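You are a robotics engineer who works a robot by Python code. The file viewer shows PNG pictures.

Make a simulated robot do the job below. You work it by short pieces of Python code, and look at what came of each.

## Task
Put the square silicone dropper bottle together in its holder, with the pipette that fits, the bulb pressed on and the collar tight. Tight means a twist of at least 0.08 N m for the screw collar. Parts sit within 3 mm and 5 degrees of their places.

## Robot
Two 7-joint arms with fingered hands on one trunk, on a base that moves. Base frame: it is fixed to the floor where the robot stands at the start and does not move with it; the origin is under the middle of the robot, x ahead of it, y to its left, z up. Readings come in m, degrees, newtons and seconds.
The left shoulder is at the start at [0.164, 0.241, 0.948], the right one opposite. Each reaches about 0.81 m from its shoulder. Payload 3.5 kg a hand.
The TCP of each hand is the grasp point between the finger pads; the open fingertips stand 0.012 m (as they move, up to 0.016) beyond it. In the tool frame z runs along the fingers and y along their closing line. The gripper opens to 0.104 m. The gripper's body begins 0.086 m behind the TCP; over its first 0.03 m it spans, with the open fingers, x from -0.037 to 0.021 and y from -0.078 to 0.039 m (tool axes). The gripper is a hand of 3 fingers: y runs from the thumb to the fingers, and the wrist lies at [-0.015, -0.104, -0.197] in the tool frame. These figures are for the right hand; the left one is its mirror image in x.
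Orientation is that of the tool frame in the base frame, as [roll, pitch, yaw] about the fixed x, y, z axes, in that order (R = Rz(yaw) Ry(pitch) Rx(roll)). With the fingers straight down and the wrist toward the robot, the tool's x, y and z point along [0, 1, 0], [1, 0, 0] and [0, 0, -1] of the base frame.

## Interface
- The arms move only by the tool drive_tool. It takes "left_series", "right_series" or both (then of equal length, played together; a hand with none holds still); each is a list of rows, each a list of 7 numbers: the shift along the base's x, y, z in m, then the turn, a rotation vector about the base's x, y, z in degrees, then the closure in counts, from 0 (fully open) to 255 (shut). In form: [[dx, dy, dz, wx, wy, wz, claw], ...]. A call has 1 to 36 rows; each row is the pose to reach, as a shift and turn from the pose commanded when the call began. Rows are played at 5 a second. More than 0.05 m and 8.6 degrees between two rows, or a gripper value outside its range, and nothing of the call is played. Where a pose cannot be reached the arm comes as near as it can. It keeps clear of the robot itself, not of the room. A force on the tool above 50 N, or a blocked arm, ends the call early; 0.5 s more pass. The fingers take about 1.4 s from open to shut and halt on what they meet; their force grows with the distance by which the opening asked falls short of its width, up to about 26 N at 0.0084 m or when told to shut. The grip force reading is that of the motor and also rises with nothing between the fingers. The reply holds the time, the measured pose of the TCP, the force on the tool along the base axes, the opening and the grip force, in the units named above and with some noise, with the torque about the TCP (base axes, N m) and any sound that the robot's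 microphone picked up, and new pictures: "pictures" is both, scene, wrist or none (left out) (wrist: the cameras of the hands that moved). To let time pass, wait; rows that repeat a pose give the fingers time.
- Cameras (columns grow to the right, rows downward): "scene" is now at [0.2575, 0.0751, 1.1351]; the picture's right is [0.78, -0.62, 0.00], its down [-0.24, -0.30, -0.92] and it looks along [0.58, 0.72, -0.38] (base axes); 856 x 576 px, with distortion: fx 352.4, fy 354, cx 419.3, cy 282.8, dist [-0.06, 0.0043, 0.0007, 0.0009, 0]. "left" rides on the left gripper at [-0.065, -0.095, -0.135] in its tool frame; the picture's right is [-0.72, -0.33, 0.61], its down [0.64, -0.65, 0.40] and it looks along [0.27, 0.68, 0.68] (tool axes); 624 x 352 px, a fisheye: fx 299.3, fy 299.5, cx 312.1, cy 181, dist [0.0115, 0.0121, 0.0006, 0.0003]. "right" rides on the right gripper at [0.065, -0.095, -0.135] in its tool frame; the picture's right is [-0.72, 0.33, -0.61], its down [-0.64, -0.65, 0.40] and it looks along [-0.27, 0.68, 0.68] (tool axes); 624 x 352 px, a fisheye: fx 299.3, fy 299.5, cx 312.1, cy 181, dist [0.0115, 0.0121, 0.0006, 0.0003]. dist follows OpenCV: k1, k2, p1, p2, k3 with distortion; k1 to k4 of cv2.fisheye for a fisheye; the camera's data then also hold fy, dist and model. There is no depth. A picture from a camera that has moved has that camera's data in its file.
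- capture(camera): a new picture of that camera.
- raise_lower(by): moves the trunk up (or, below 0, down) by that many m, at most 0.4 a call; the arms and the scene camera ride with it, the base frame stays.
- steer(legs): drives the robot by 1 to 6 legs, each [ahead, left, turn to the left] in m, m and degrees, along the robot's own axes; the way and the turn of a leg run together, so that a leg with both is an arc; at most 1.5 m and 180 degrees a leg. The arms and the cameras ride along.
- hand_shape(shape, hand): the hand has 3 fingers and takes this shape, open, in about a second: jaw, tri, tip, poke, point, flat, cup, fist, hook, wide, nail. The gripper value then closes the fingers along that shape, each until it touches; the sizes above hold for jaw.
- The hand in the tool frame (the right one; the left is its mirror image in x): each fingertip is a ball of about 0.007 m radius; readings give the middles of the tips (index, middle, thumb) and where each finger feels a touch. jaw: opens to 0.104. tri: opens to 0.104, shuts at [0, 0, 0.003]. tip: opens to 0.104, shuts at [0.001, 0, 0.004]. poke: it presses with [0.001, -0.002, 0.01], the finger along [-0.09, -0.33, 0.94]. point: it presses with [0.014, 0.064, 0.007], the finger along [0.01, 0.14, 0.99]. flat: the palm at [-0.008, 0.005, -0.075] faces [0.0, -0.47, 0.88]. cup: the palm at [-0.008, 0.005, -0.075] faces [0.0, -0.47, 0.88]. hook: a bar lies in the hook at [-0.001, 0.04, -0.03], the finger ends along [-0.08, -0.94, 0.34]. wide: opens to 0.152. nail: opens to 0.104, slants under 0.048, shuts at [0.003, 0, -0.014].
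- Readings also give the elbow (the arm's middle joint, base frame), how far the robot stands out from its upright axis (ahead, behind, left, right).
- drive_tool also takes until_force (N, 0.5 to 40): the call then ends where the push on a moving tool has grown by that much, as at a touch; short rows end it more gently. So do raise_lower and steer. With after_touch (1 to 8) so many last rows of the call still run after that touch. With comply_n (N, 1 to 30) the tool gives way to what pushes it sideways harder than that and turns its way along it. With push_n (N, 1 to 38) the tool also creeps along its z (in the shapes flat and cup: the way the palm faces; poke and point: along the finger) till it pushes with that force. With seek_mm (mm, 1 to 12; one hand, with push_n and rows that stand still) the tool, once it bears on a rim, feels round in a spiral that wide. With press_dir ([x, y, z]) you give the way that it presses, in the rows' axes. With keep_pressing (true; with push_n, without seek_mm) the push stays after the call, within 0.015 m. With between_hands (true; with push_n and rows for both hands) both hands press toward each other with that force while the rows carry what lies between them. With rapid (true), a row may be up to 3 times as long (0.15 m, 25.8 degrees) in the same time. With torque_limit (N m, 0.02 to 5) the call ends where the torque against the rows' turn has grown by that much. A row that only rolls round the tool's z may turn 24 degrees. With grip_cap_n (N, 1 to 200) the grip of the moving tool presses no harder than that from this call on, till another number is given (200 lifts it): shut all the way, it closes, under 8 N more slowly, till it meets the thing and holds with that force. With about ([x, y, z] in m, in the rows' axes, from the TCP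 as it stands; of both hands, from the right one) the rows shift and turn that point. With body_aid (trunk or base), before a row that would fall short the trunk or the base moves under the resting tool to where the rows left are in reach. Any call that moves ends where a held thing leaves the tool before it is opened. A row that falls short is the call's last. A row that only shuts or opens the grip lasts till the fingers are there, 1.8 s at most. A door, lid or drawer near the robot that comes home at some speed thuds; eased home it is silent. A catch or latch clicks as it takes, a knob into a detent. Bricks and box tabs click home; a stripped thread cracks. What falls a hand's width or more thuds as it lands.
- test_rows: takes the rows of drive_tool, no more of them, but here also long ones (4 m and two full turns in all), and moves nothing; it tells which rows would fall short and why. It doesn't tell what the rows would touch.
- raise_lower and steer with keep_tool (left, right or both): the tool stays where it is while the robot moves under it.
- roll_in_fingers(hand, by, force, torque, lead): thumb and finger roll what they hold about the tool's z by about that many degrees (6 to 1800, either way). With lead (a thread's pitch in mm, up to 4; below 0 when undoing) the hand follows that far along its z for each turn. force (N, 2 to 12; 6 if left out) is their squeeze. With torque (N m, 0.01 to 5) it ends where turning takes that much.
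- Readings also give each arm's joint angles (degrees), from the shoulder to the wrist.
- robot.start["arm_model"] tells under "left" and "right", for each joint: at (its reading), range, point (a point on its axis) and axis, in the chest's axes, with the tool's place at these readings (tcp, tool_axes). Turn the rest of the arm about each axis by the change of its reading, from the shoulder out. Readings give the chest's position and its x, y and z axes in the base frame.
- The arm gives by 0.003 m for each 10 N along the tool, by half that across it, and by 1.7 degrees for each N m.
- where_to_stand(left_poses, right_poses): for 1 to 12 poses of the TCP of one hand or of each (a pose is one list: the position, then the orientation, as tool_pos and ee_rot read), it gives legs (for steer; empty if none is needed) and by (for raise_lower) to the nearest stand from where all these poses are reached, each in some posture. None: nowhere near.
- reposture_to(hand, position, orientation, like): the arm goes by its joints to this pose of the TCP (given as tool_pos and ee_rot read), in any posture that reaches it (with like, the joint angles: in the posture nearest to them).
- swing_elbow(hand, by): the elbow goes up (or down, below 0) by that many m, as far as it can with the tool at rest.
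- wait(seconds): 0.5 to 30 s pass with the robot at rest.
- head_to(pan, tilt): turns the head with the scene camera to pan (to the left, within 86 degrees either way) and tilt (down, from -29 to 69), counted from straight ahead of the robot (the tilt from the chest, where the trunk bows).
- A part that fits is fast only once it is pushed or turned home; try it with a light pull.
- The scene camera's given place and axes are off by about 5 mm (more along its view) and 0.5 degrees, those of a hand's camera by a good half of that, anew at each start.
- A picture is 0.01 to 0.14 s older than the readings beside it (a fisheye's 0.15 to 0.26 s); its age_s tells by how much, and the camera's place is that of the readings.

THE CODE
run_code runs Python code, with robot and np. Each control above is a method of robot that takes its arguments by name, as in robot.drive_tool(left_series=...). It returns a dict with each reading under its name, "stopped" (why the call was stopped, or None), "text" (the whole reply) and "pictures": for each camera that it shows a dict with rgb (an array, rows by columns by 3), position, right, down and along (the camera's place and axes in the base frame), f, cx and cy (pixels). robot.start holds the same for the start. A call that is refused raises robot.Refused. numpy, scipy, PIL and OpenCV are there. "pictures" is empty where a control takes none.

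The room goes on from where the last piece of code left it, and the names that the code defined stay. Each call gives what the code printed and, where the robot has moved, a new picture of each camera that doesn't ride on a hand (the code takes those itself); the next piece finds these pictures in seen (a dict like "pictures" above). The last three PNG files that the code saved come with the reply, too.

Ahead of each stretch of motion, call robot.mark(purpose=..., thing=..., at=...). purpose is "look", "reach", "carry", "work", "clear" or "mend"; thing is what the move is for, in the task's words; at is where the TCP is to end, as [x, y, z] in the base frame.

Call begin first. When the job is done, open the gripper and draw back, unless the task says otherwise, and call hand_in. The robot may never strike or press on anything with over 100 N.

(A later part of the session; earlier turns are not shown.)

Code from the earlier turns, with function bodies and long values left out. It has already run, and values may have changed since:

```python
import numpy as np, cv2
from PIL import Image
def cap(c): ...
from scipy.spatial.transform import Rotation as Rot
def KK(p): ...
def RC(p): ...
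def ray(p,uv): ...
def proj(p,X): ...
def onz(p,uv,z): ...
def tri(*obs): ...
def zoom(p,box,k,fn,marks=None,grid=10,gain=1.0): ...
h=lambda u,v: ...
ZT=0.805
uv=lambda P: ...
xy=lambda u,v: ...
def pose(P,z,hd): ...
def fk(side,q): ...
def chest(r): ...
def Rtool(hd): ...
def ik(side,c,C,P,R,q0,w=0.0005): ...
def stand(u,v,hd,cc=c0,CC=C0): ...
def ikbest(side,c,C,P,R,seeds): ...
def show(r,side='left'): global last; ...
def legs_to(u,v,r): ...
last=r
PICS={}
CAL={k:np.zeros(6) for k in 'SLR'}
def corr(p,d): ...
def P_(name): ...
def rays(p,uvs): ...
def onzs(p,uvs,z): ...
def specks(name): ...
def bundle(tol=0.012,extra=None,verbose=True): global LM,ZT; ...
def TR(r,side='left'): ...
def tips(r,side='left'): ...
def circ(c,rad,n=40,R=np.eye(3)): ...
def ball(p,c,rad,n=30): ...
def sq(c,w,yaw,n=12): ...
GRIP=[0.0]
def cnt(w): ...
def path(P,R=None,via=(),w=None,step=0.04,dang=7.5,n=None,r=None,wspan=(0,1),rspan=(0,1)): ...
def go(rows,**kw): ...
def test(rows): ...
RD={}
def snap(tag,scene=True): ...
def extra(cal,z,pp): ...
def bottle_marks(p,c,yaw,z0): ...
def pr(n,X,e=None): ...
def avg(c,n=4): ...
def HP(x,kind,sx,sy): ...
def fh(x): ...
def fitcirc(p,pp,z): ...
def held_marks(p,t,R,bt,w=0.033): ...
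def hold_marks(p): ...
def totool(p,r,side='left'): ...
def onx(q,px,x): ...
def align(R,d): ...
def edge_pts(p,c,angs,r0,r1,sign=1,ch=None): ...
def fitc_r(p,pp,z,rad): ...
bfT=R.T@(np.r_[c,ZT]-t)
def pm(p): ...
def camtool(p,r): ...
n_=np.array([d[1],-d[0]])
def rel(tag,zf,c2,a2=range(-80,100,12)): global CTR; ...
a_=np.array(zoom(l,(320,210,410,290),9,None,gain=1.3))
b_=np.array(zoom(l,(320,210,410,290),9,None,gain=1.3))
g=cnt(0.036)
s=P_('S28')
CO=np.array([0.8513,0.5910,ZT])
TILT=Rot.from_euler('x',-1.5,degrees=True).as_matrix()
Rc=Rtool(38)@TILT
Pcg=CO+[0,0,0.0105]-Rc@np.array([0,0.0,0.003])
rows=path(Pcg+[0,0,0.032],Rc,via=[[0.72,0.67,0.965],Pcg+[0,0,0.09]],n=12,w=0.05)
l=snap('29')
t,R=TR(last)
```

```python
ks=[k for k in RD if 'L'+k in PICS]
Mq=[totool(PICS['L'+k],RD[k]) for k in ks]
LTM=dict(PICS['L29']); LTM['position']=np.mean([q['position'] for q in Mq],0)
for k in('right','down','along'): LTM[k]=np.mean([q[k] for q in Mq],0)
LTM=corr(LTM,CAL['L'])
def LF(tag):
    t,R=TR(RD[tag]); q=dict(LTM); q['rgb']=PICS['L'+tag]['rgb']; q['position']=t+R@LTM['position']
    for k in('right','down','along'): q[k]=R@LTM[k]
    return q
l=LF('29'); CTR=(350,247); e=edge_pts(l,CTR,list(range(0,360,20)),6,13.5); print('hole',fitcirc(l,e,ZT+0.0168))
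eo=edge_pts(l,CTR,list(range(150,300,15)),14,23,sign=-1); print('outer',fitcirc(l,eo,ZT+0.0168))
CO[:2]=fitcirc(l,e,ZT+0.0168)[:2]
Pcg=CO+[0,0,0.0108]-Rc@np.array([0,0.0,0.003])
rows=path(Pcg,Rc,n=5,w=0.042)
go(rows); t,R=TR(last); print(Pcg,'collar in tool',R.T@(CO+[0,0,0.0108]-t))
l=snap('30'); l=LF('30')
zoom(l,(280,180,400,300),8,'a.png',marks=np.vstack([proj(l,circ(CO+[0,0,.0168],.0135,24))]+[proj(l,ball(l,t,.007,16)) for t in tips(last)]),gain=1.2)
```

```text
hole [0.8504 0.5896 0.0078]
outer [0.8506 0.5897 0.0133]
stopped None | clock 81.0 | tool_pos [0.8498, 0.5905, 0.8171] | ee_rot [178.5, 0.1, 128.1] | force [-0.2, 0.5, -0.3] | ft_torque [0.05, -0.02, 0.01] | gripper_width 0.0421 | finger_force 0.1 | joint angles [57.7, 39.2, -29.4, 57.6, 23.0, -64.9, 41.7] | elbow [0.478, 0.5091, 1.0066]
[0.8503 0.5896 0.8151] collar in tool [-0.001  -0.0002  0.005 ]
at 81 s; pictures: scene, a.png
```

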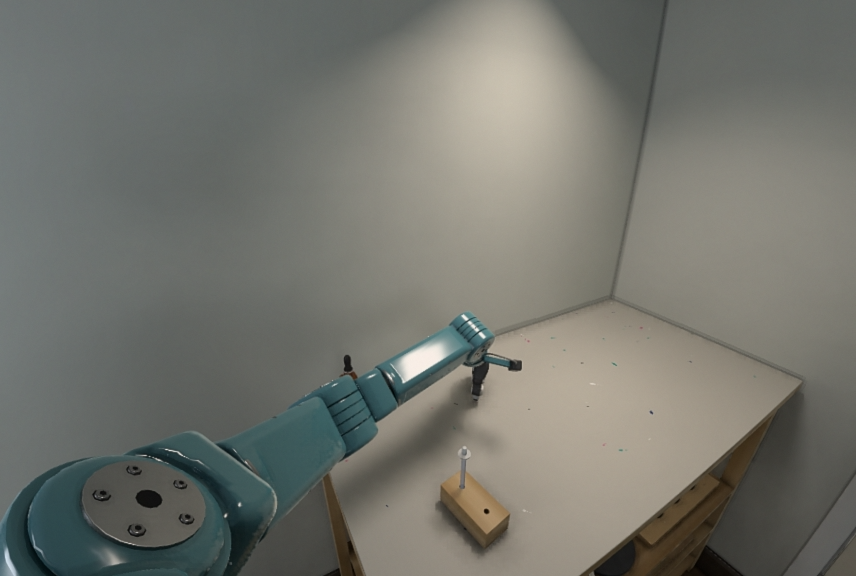

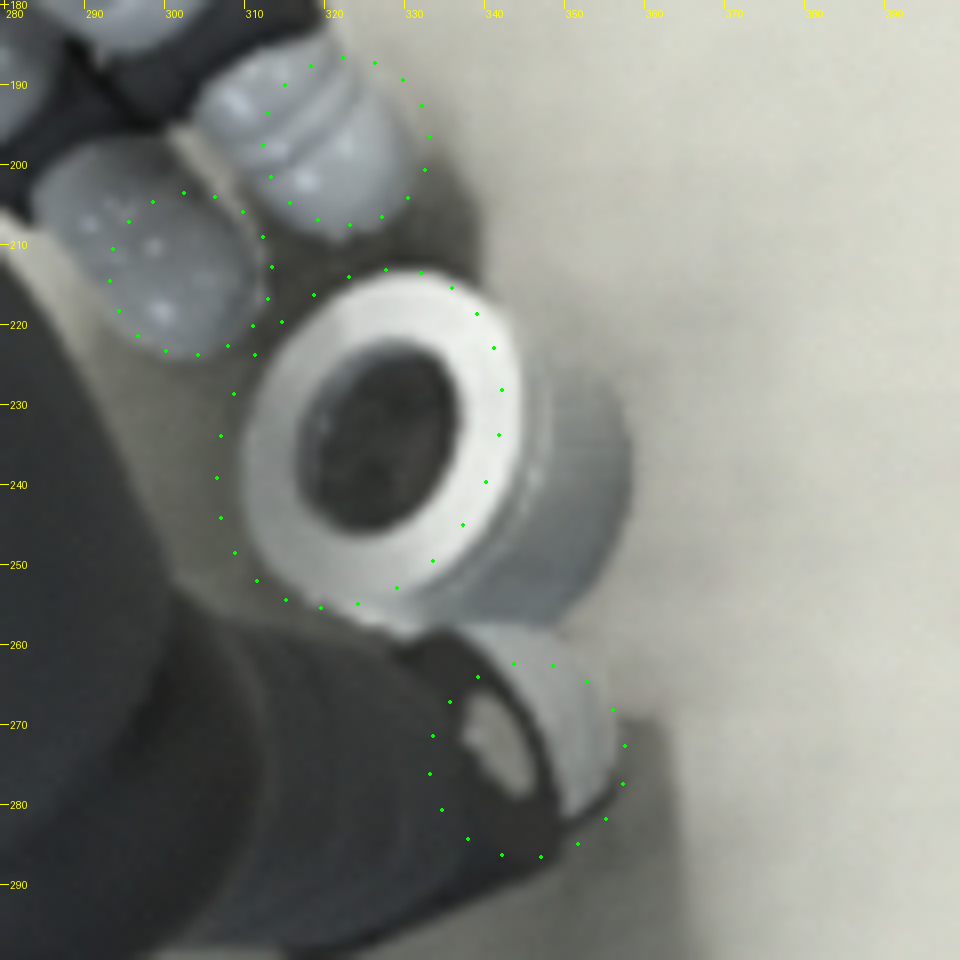

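```python
g=GRIP[0]; d=R@np.array([-0.0008,-0.0004,0]); d[2]=-0.003
go([[*map(float,d),0,0,0,g+5],[*map(float,d),0,0,0,g+15],[*map(float,d),0,0,0,255],[*map(float,d),0,0,0,255]],grip_cap_n=16); print(last['left_fingertips'])
snap('31'); l=LF('31'); t,R=TR(last)
CTR=(324,233); e=edge_pts(l,CTR,list(range(150,390,20)),6,14.5); c=fitcirc(l,e,ZT+0.0168); print('hole',c,R.T@(np.r_[c[:2],ZT+0.0168]-t))
zoom(l,(280,180,400,300),8,'a.png',marks=np.vstack([e,proj(l,circ([*c[:2],ZT],.0135,24))]+[proj(l,ball(l,t,.007,16)) for t in tips(last)]),gain=1.2)
```

```text
stopped None | clock 83.1 | tool_pos [0.85, 0.5906, 0.8143] | ee_rot [178.6, 0.1, 127.5] | force [0.6, -0.3, -0.8] | ft_torque [0.03, 0.01, -0.02] | gripper_width 0.021 | finger_force 15.5 | joint angles [57.5, 39.0, -29.4, 57.3, 23.1, -64.2, 41.2] | elbow [0.4746, 0.5093, 1.0045]
   left_touch [[-0.0061, 0.0129, 0.0024], [0.0069, 0.0118, 0.0034], [-0.0004, -0.0108, 0.0033]]
[[-0.0079, 0.0171, 0.0036], [0.0107, 0.0157, 0.0037], [-0.0014, -0.0157, 0.002]]
hole [0.8511 0.5896 0.007 ] [-0.0014  0.0004 -0.0038]
at 83 s; pictures: scene, a.png
```

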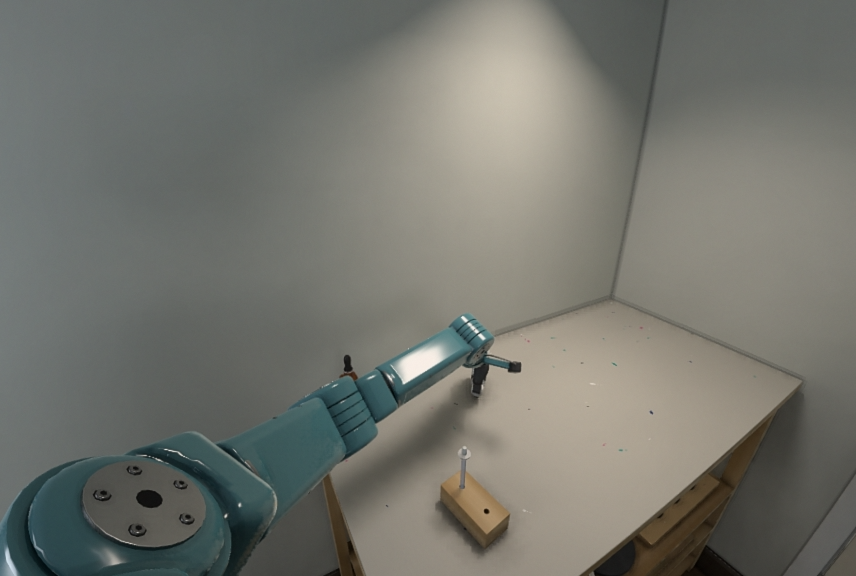

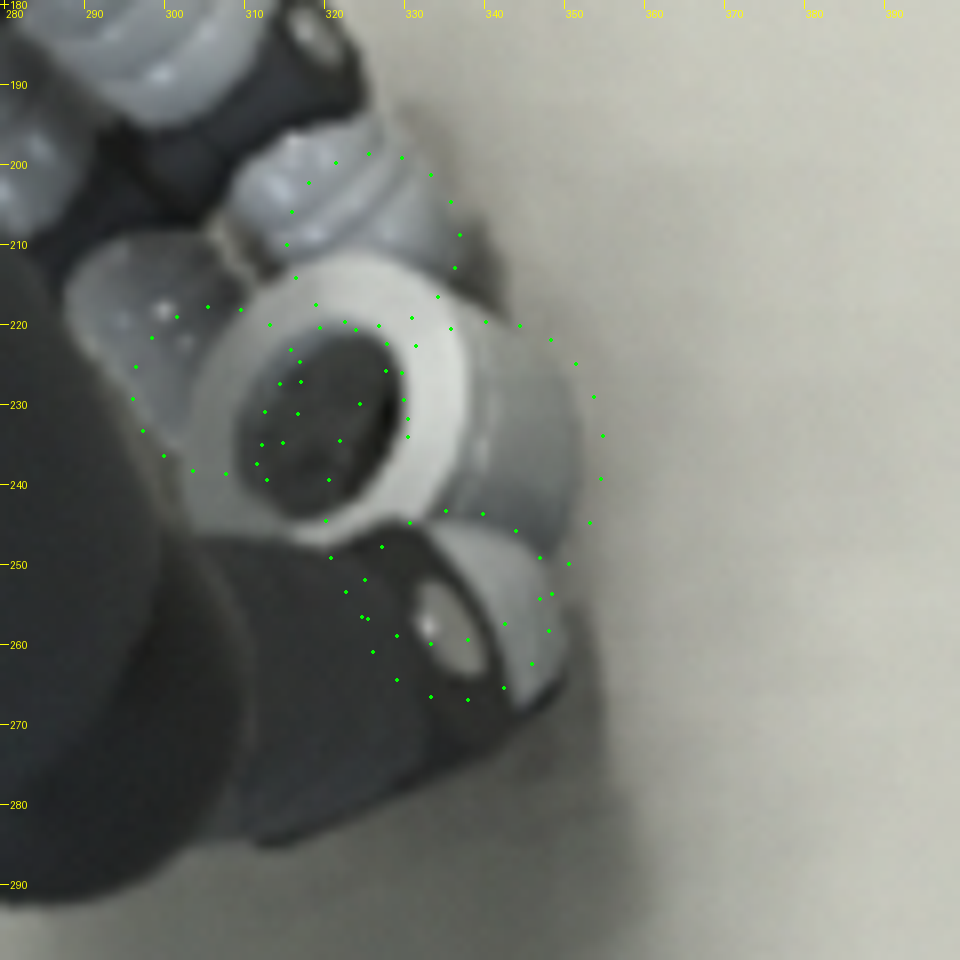

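```python
CTR=(319.5,232.3); e=edge_pts(l,CTR,list(range(0,360,20)),6,15); c=fitcirc(l,e,ZT+0.0168); ctT=R.T@(np.r_[c[:2],ZT+0.0168]-t); print('hole',c,ctT)
cbT=R.T@(np.r_[c[:2],ZT]-t); R31=R.copy(); print('bottom',cbT)
l28=LF('28'); CTR=(371.3,255.6); e2=edge_pts(l28,CTR,list(range(-50,110,12)),8,13.5); print('bulb flange',fitc_r(l28,e2,0.895,0.0095),fitc_r(P_('L28'),e2,0.895,0.0095))
print('dome',tri((P_('L28'),(352.6,247.6)),(P_('S28'),(346.7,358))),tri((l28,(352.6,247.6)),(P_('S28'),(346.7,358))))
AX=np.array([0.6080,0.7372])
def Rhd(hd): return Rot.from_euler('z',hd-37.5,degrees=True).as_matrix()@R31
for hd in (95,105,115,125):
    Rz_=Rhd(hd); Pz=np.r_[AX,0.937]-Rz_@cbT
    rows=path(Pz,Rz_,via=[t+[0,0,0.10],Pz+[0.09,-0.05,0.02]],n=16,rspan=(0.1,1))
    rows2=rows+[[*rows[-1][:2],rows[-1][2]-0.025,*rows[-1][3:]],[*rows[-1][:2],rows[-1][2]-0.055,*rows[-1][3:]]]
    print(hd,end=' '); test(rows2)
```

```text
hole [0.8506 0.591  0.0078] [-0.      0.0009 -0.0038]
bottom [-0.      0.0005  0.013 ]
bulb flange (array([0.6093, 0.7376]), np.float64(0.000430106982282746)) (array([0.6085, 0.7382]), np.float64(0.0004359877262927487))
dome (array([0.6084, 0.7369, 0.9234]), [[0.2, -0.0], [-0.1, -0.0]]) (array([0.6089, 0.7372, 0.9228]), [[-0.4, 0.1], [0.1, 0.1]])
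95 18 rows: every row is in reach
105 18 rows: every row is in reach
115 18 rows: every row is in reach
125 18 rows: every row is in reach
at 83 s; pictures: scene
```

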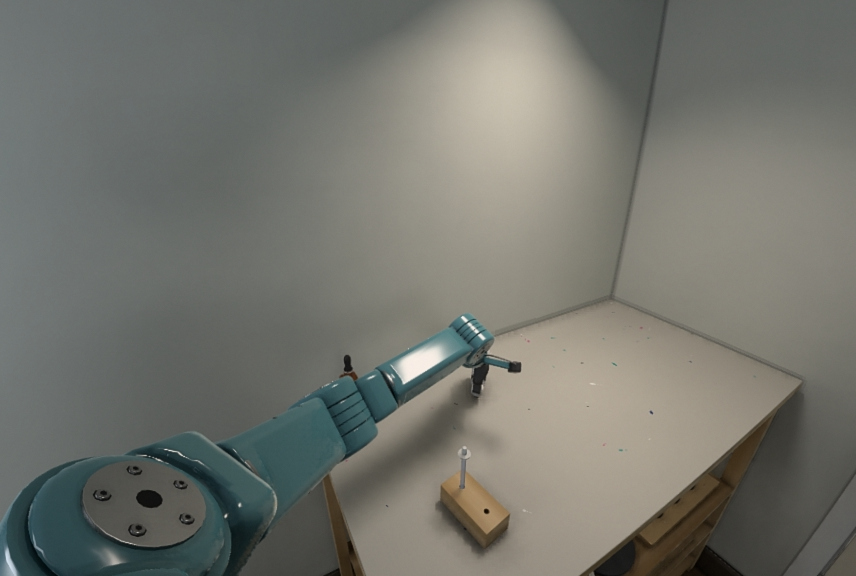

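```python
AX=np.array([0.6085,0.7372])
Rz_=Rhd(120); Pz=np.r_[AX,0.938]-Rz_@cbT
rows=path(Pz,Rz_,via=[t+[0,0,0.10],Pz+[0.09,-0.05,0.02]],n=16,rspan=(0.08,1)); print((np.array(rows)[-5:,:3]+t))
robot.mark(purpose='carry',thing='collar',at=[*AX.tolist(),0.899])
go(rows+[rows[-1]]); snap('32'); l=LF('32'); s=P_('S32'); t,R=TR(last); print('collar bottom',t+R@cbT)
def pm(p): return np.vstack([proj(p,circ([*AX,0.895],.0095,24)),proj(p,circ(t+R@cbT,.0135,24)),proj(p,circ(t+R@ctT,.0078,16)),proj(p,ball(p,np.r_[AX,0.9232],.0068,12))])
zoom(l,(290,200,420,300),9,'a.png',gain=1.3,marks=pm(l))
zoom(s,(320,325,375,390),16,'b.png',gain=1.5,marks=pm(s),grid=5)
```

```text
[[0.668  0.7025 0.9541]
 [0.6491 0.7135 0.955 ]
 [0.6327 0.7231 0.9544]
 [0.6191 0.7308 0.9529]
 [0.6089 0.7365 0.951 ]]
stopped None | clock 86.8 | tool_pos [0.6086, 0.7337, 0.9491] | ee_rot [178.5, 0.1, -149.6] | force [-0.1, 0.5, -0.5] | ft_torque [0.01, -0.01, -0.02] | gripper_width 0.0203 | finger_force 16.2 | joint angles [67.0, 74.5, -49.5, 80.4, 44.8, -115.4, 112.4] | elbow [0.3705, 0.6155, 1.112]
   left_touch [[-0.0062, 0.0135, 0.0028], [0.0071, 0.0136, 0.0024], [0.0007, -0.0114, 0.0026]]
collar bottom [0.6082 0.7344 0.9361]
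at 87 s; pictures: scene, a.png, b.png
```

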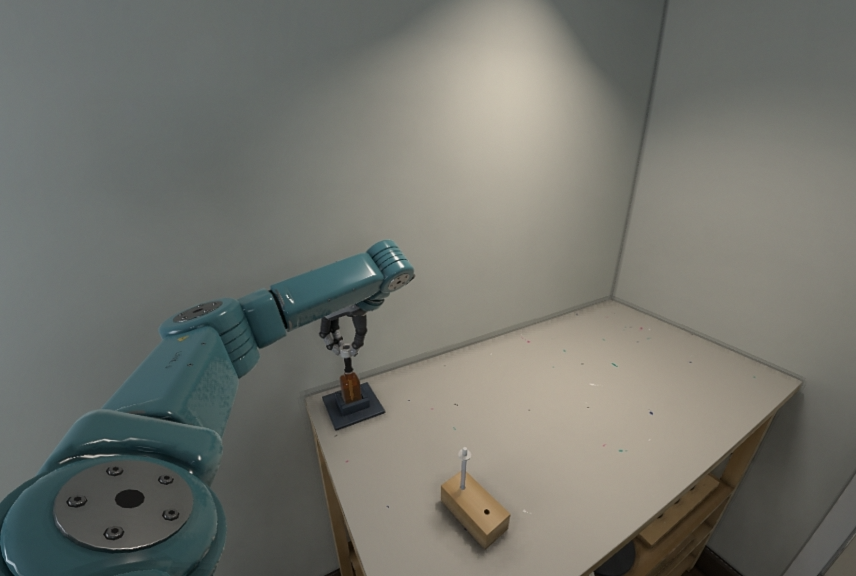

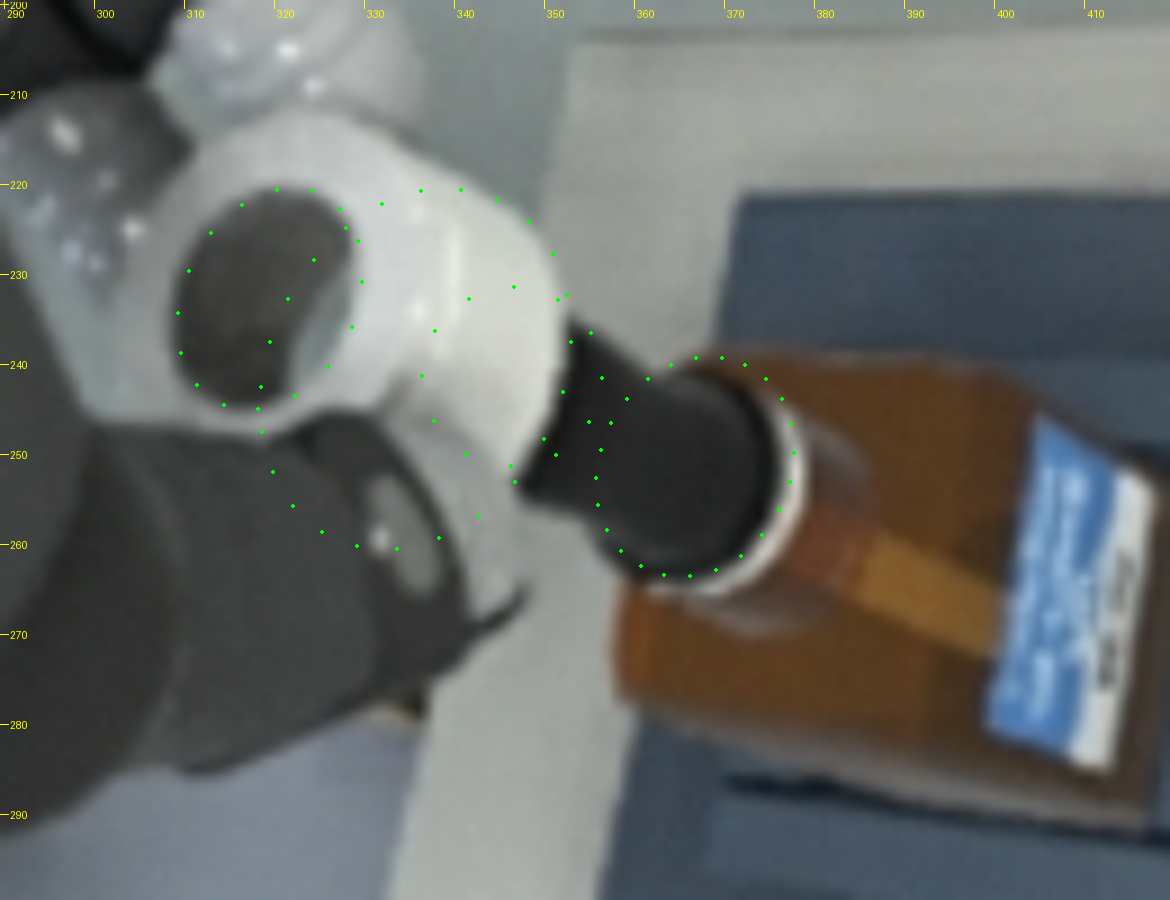

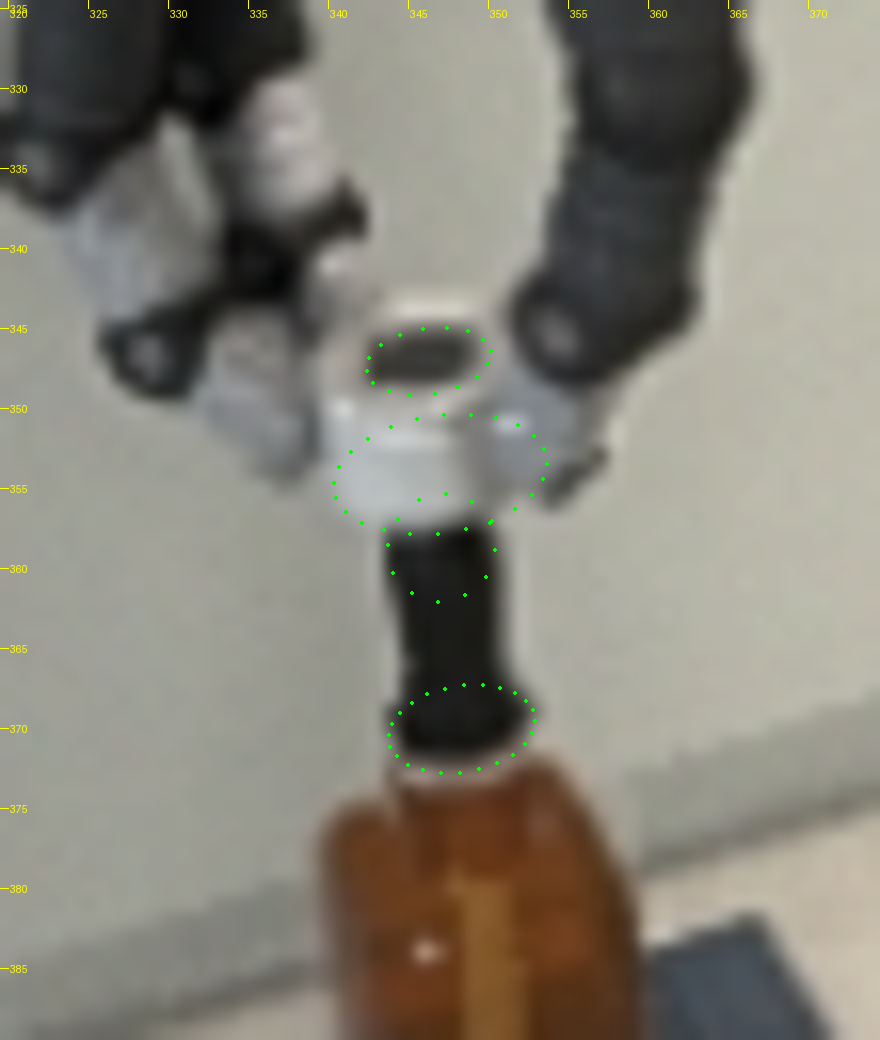

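```python
print(last['text'].split('right_tool_pos')[0][-300:], [k for k in last if 'allow' in k],[last[k] for k in last if 'allow' in k])
def crel(tag,c2,angs=range(-70,130,12)):
    global CTR
    l=LF(tag); t,R=TR(RD[tag]); zt=(t+R@ctT)[2]
    e=edge_pts(l,(319,232.5),list(range(110,340,20)),6,15); CTR=(319,232.5); c,r1=fitc_r(l,e,zt,0.0078)
    e2=edge_pts(l,c2,list(angs),8,13.5); CTR=c2; f,r2=fitc_r(l,e2,0.895,0.0095); print('collar',c,'bulb flange',f,'shift',f-c,r1,r2)
crel('32',(365,252.3),range(-20,110,12))
s=P_('S32'); zt=(t+R@ctT)[2]
a1=onz(s,(345.8,347.1),zt); a2=onz(s,(347.0,360),0.9195); a3=onz(s,(348.4,369.6),0.8955); print(a1,a2,a3,(a2-a1)[:2]@n_,(a3-a1)[:2]@n_)
print('collar',tri((LF('32'),(319,232.5)),(s,(345.8,347.1))),'flange',tri((LF('32'),(365,252.3)),(s,(348.4,369.6))))
```

```text
e: tri
left_fingertips: [[-0.0079, 0.0171, 0.0036], [0.0097, 0.0151, 0.0045], [0.0005, -0.0162, 0.0025]]
left_touch: [[-0.0062, 0.0135, 0.0028], [0.0071, 0.0136, 0.0024], [0.0007, -0.0114, 0.0026]]
left_joint angles: [67.0, 74.5, -49.5, 80.4, 44.8, -115.4, 112.4]
left_elbow: [0.3705, 0.6155, 1.112]
 ["left joints allow a turn about the tool's z of"] [[180.0, 0.0]]
collar [0.6075 0.7346] bulb flange [0.6077 0.7365] shift [0.0002 0.0019] 0.00015398433931028757 0.00042698666158954256
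[0.6074 0.7349 0.9529] [0.6084 0.7383 0.9195] [0.609  0.7378 0.8955] -0.00044806564187557546 0.00021175574430983221
collar (array([0.6076, 0.7348, 0.9527]), [[-0.3, -0.3], [0.1, 0.1]]) flange (array([0.6082, 0.736 , 0.8969]), [[-0.1, -0.1], [0.0, 0.0]])
at 87 s; pictures: none, as the robot has not moved
```

```python
rows=[[0.0003,0.0008,z,0,0,0,255] for z in (-0.004,-0.009,-0.014,-0.018,-0.0205,-0.0205)]
go(rows,until_force=3); snap('33'); l=LF('33'); s=P_('S33'); t,R=TR(last); print('collar bottom',t+R@cbT)
zoom(l,(290,200,420,300),9,'a.png',gain=1.3,marks=pm(l))
zoom(s,(320,325,375,390),16,'b.png',gain=1.5,marks=pm(s),grid=5)
```

```text
stopped None | clock 88.2 | tool_pos [0.6101, 0.7348, 0.9305] | ee_rot [178.5, 0.0, -149.7] | force [0.1, 0.0, 0.7] | ft_torque [0.02, -0.03, 0.01] | gripper_width 0.0203 | finger_force 16.1 | joint angles [64.6, 74.1, -49.7, 79.7, 45.0, -112.9, 113.7] | elbow [0.3705, 0.6183, 1.1094]
   left_touch [[-0.0057, 0.012, 0.0033], [0.0079, 0.0129, 0.0036], [0.0002, -0.011, 0.0028]]
collar bottom [0.6097 0.7355 0.9175]
at 88 s; pictures: scene, a.png, b.png
```

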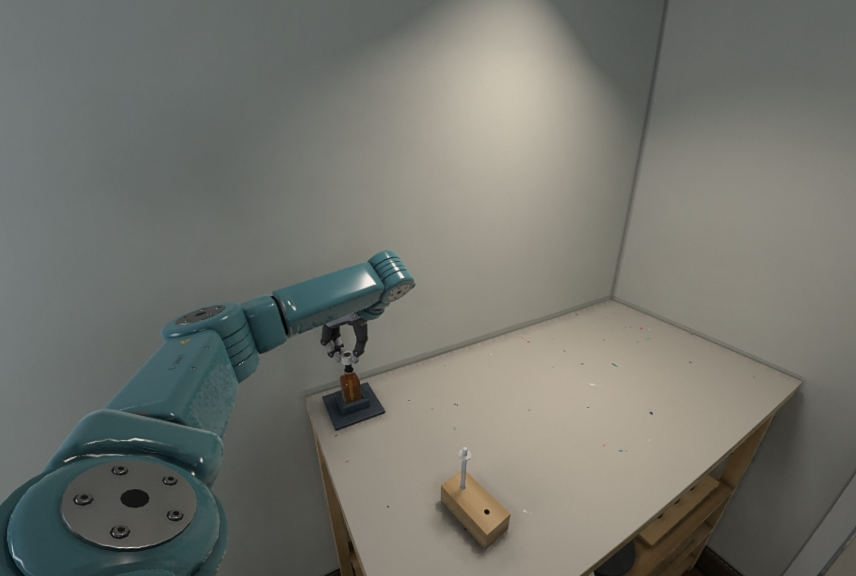

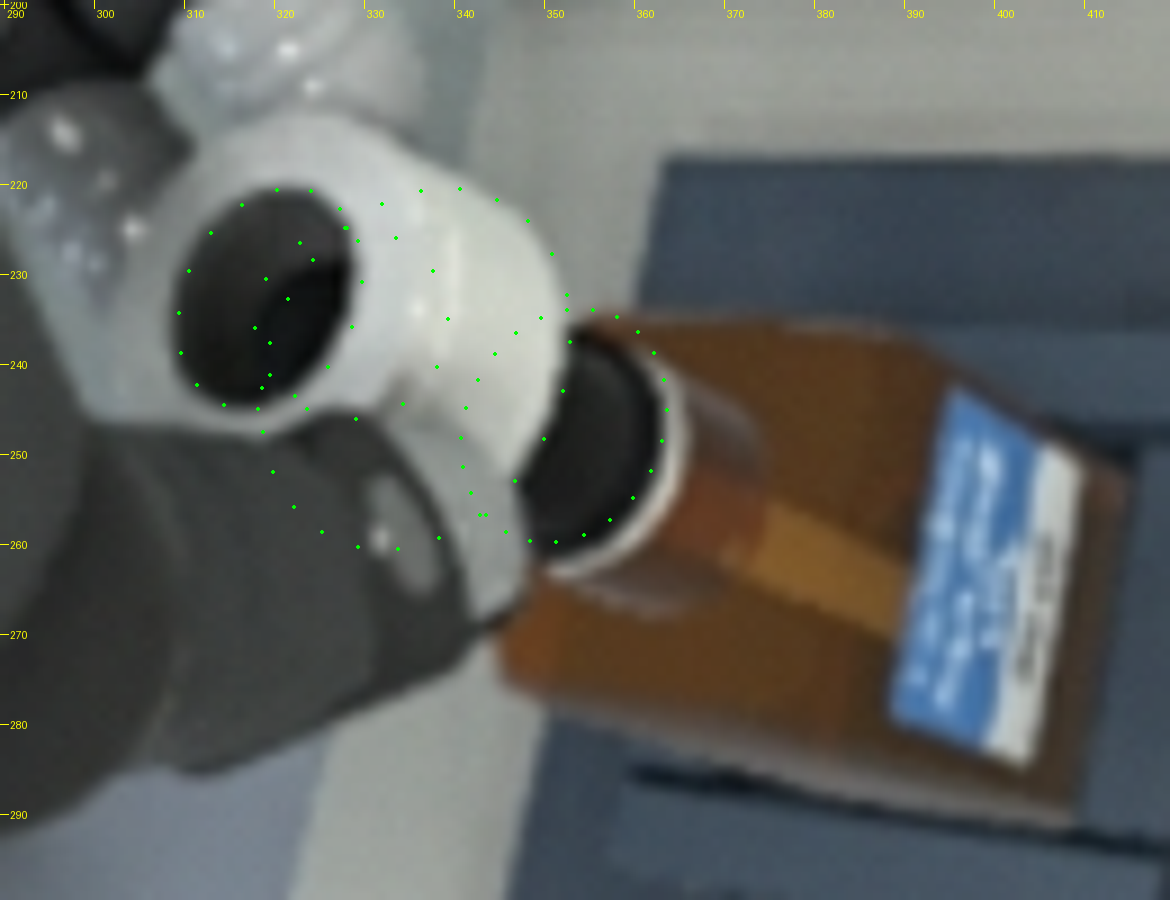

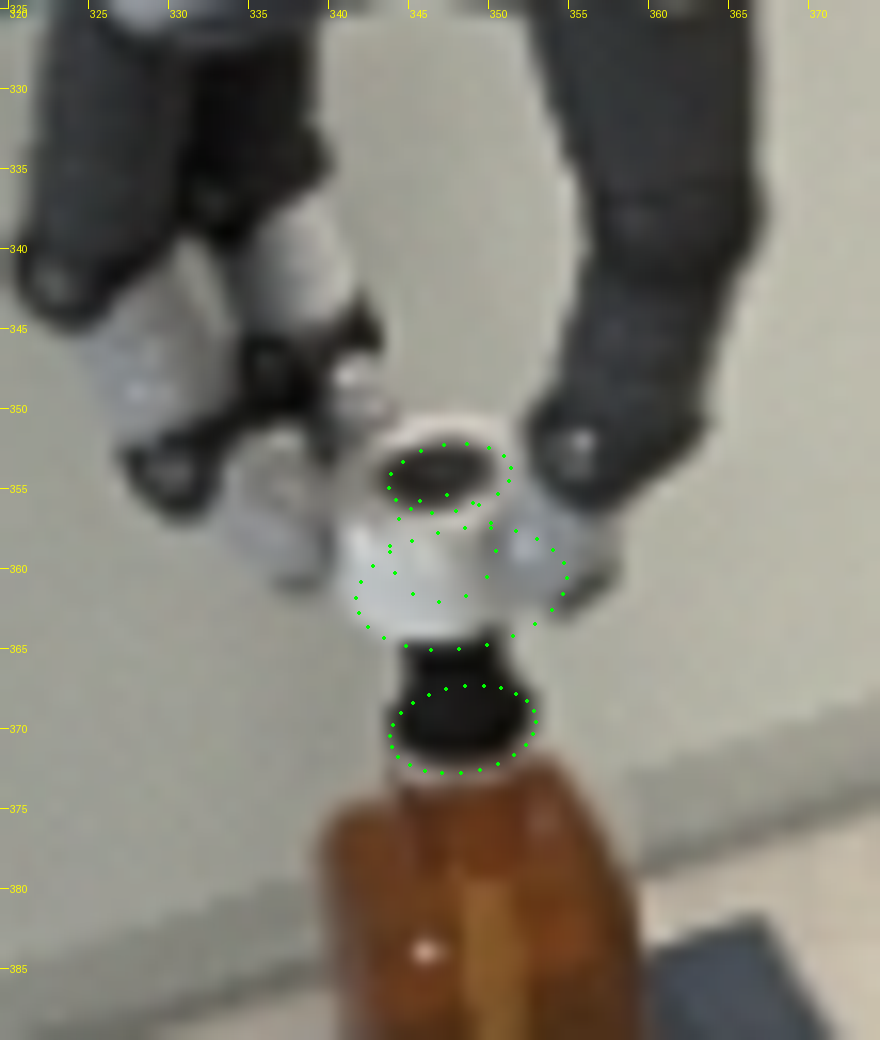

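```python
crel('33',(352.3,248.5),range(-40,100,12))
s=P_('S33'); zt=(t+R@ctT)[2]
a1=onz(s,(346.8,354.1),zt); a3=onz(s,(348.4,369.6),0.8955); print(a1,a3,(a3-a1)[:2]@n_)
```

```text
collar [0.609  0.7358] bulb flange [0.6084 0.7356] shift [-0.0007 -0.0002] 0.00018791348968419993 0.00037311448852149487
[0.6089 0.7374 0.9343] [0.6089 0.7381 0.8955] -0.0002471029834258642
at 88 s; pictures: none, as the robot has not moved
```

```python
rows=[[-0.0002,0.0002,-0.003*k,0,0,0,255] for k in range(1,14)]
go(rows,until_force=3); snap('34'); l=LF('34'); s=P_('S34'); t,R=TR(last); print('collar bottom',t+R@cbT)
zoom(l,(280,190,420,300),8,'a.png',gain=1.3)
zoom(s,(320,335,375,400),16,'b.png',gain=1.5,grid=5)
```

```text
stopped stopped in row 10 (left hand): the force on the tool changed by as much as was asked; the commanded pose now lies on the row's line, as far along as the tool got | clock 90.8 | tool_pos [0.609, 0.7356, 0.9066] | ee_rot [178.5, 0.0, -149.7] | force [0.7, -0.5, 1.6] | ft_torque [-0.01, 0.04, -0.02] | gripper_width 0.0203 | finger_force 15.6 | joint angles [61.4, 73.7, -50.1, 79.0, 45.4, -109.7, 115.7] | elbow [0.3715, 0.6134, 1.1043]
   left_touch [[-0.0058, 0.0133, 0.0036], [0.006, 0.0126, 0.0043], [-0.0004, -0.0113, 0.0024]]
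collar bottom [0.6086 0.7363 0.8936]
at 91 s; pictures: scene, a.png, b.png
```

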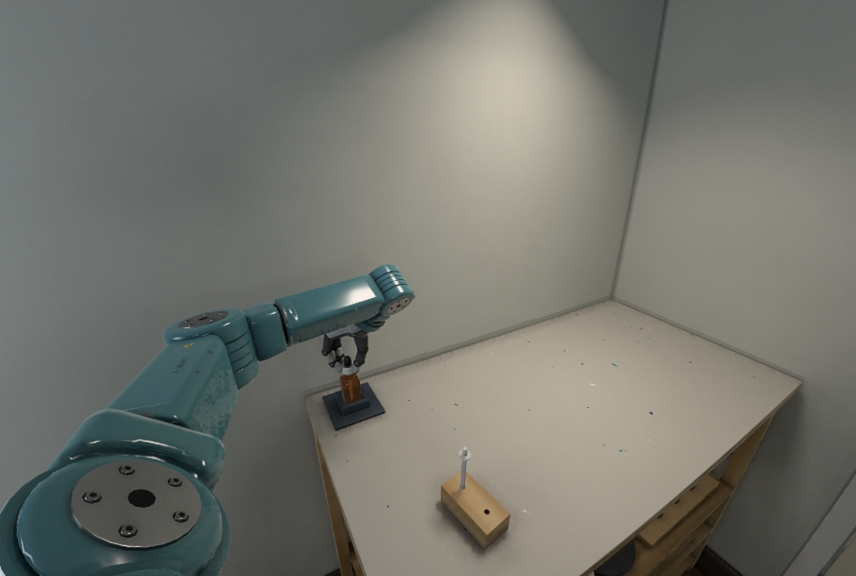

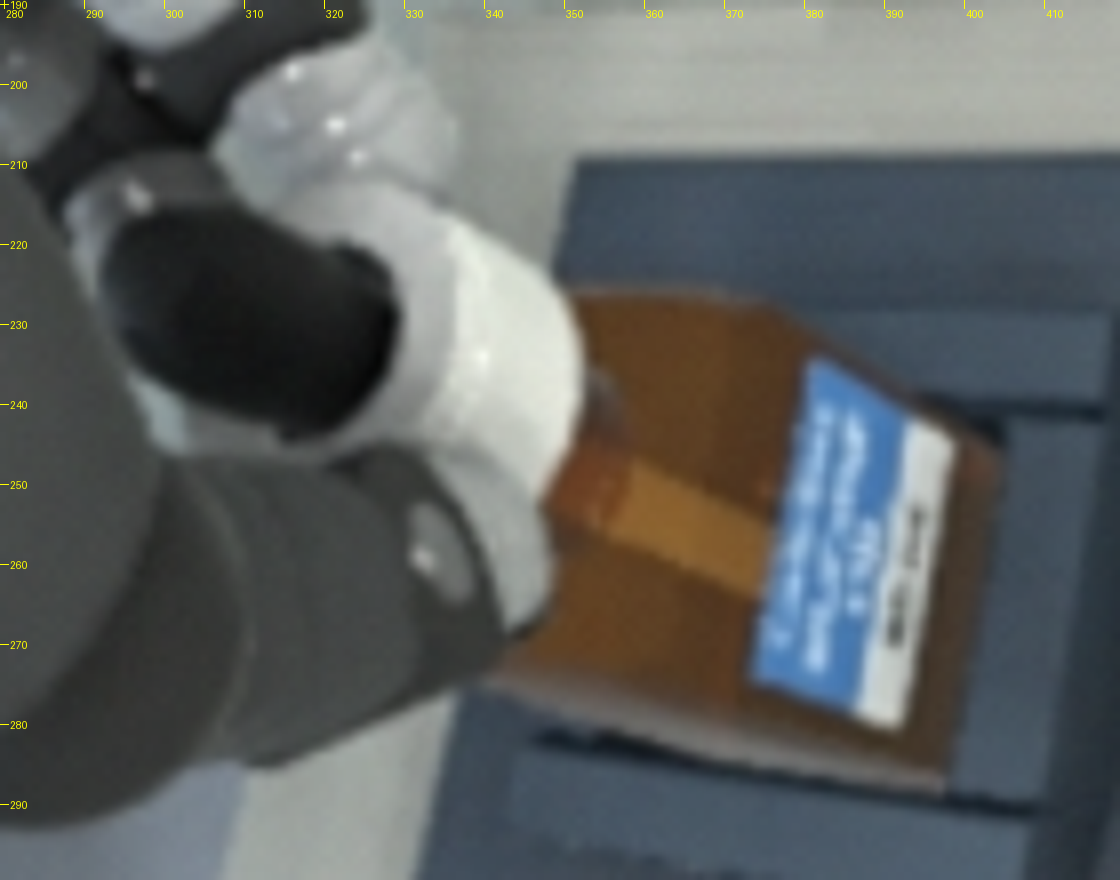

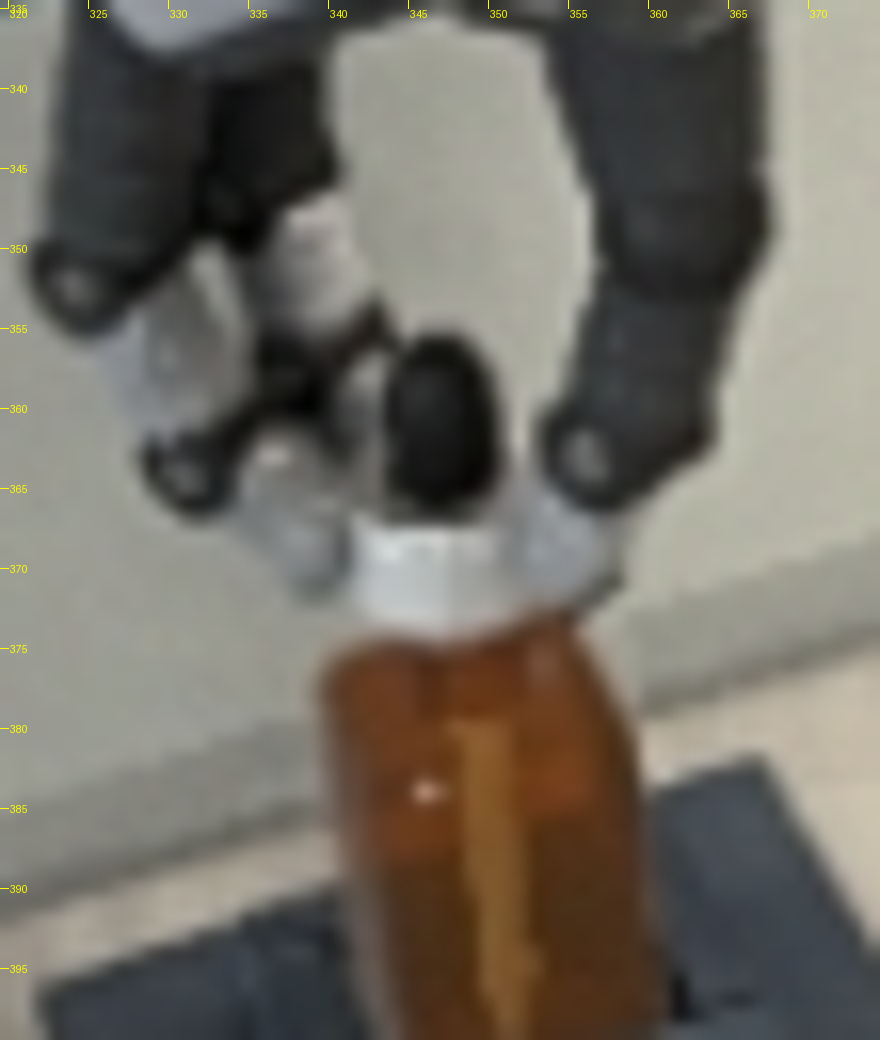

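```python
def track(tagA,tagB,px,z,half=9):
    A_,B_=LF(tagA),LF(tagB); X=onz(A_,px,z); pb=proj(B_,X)
    sc=np.linalg.norm(X-A_['position'])/np.linalg.norm(X-B_['position'])
    return X,pb
l=LF('34')
# neck foot and label corners give the bottle's place in each picture
def neckmarks(p,ax): return np.vstack([proj(p,circ([*ax,0.8775],.0097,24)),proj(p,ball(p,np.r_[ax,0.9232],.0068,16))])
ims=[np.array(zoom(LF(k),(285,205,410,295),7,None,gain=1.4,marks=neckmarks(LF(k),ax))) for k,ax in(('33',[0.6084,0.7356]),('34',(t+R@cbT)[:2]))]
Image.fromarray(np.hstack(ims)).save('a.png')
for k,pp in (('33',[(395.4,242.5),(388.3,279.2),(403.6,285.2)]),('34',[(381,233.8),(373,275),(392,281)])):
    p=LF(k); print(k,[onz(p,q,z) for q,z in zip(pp,(0.863,0.863,0.838))])
print('collar now',(t+R@cbT)[:2], onz(l,(319,232.5),(t+R@ctT)[2]))
```

```text
33 [array([0.6278, 0.7462, 0.863 ]), array([0.622 , 0.7181, 0.863 ]), array([0.6242, 0.7168, 0.838 ])]
34 [array([0.6262, 0.7472, 0.863 ]), array([0.6205, 0.7181, 0.863 ]), array([0.6235, 0.7175, 0.838 ])]
collar now [0.6086 0.7363] [0.6084 0.7364 0.9104]
at 91 s; pictures: a.png
```

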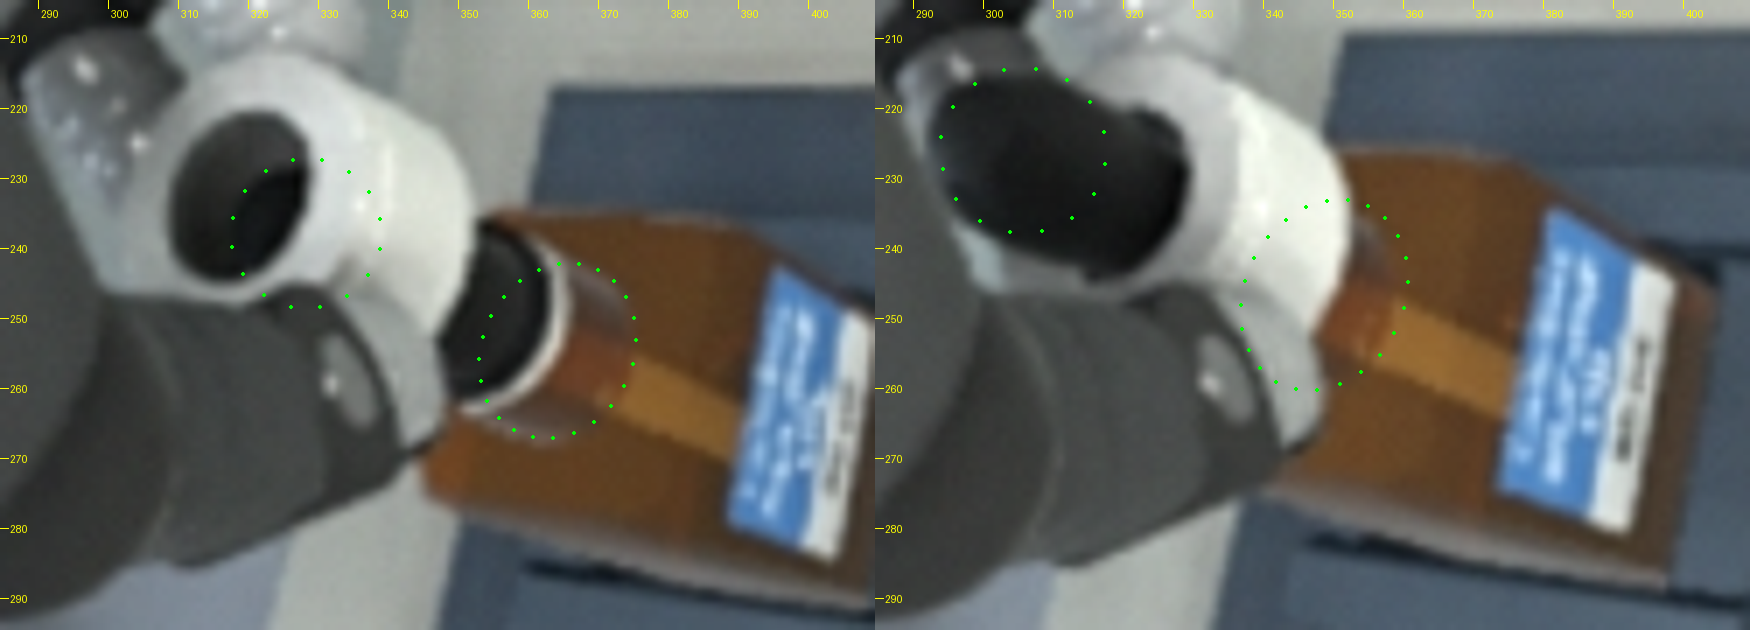

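```python
t,R=TR(last); ab=R@np.array([0,0.0007,0.003])
def turn_rows(ang,n,g=255,shift=(0,0,0)):
    k=np.arange(1,n+1)/n; e=0.75*k+0.25*(3*k**2-2*k**3)
    return [[*[float(v*min(1,3*x)) for v in shift],0,0,float(ang*x),g] for x in e]
rows=turn_rows(-118,16,shift=(0.0001,-0.0005,0))
print(robot.test_rows(left_series=rows)['text'].split('\n')[0])
robot.mark(purpose='work',thing='collar',at=[0.6085,0.7365,0.897])
r=go(rows,push_n=3.5,press_dir=[0,0,-1],torque_limit=0.08,about=ab.tolist()); t,R=TR(last); print('collar bottom',t+R@cbT); print(r['text'][:200])
snap('35'); l=LF('35'); s=P_('S35')
zoom(l,(280,190,420,300),8,'a.png',gain=1.3)
zoom(s,(310,325,385,410),12,'b.png',gain=1.5,grid=5)
```

```text
every row is in reach
stopped None | clock 94.4 | tool_pos [0.6089, 0.7362, 0.9007] | ee_rot [178.1, -0.4, 92.5] | force [-0.5, -0.1, 3.7] | ft_torque [-0.02, 0.04, 0.05] | gripper_width 0.0204 | finger_force 16.3 | joint angles [56.0, 101.9, -68.7, 82.6, 120.9, -33.4, -30.0] | elbow [0.2576, 0.6305, 1.187]
   left_touch [[-0.0067, 0.0136, 0.0034], [0.0053, 0.0117, 0.003], [0.0001, -0.0121, 0.0032]]
collar bottom [0.6098 0.7363 0.8877]
clock: 94.4
left_tool_pos: [0.6089, 0.7362, 0.9007]
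left_ee_rot: [178.1, -0.4, 92.5]
left_force: [-0.5, -0.1, 3.7]
left_ft_torque: [-0.02, 0.04, 0.05]
left_gripper_width: 0.0204
left_finger_force: 16.
at 94 s; pictures: scene, a.png, b.png
```

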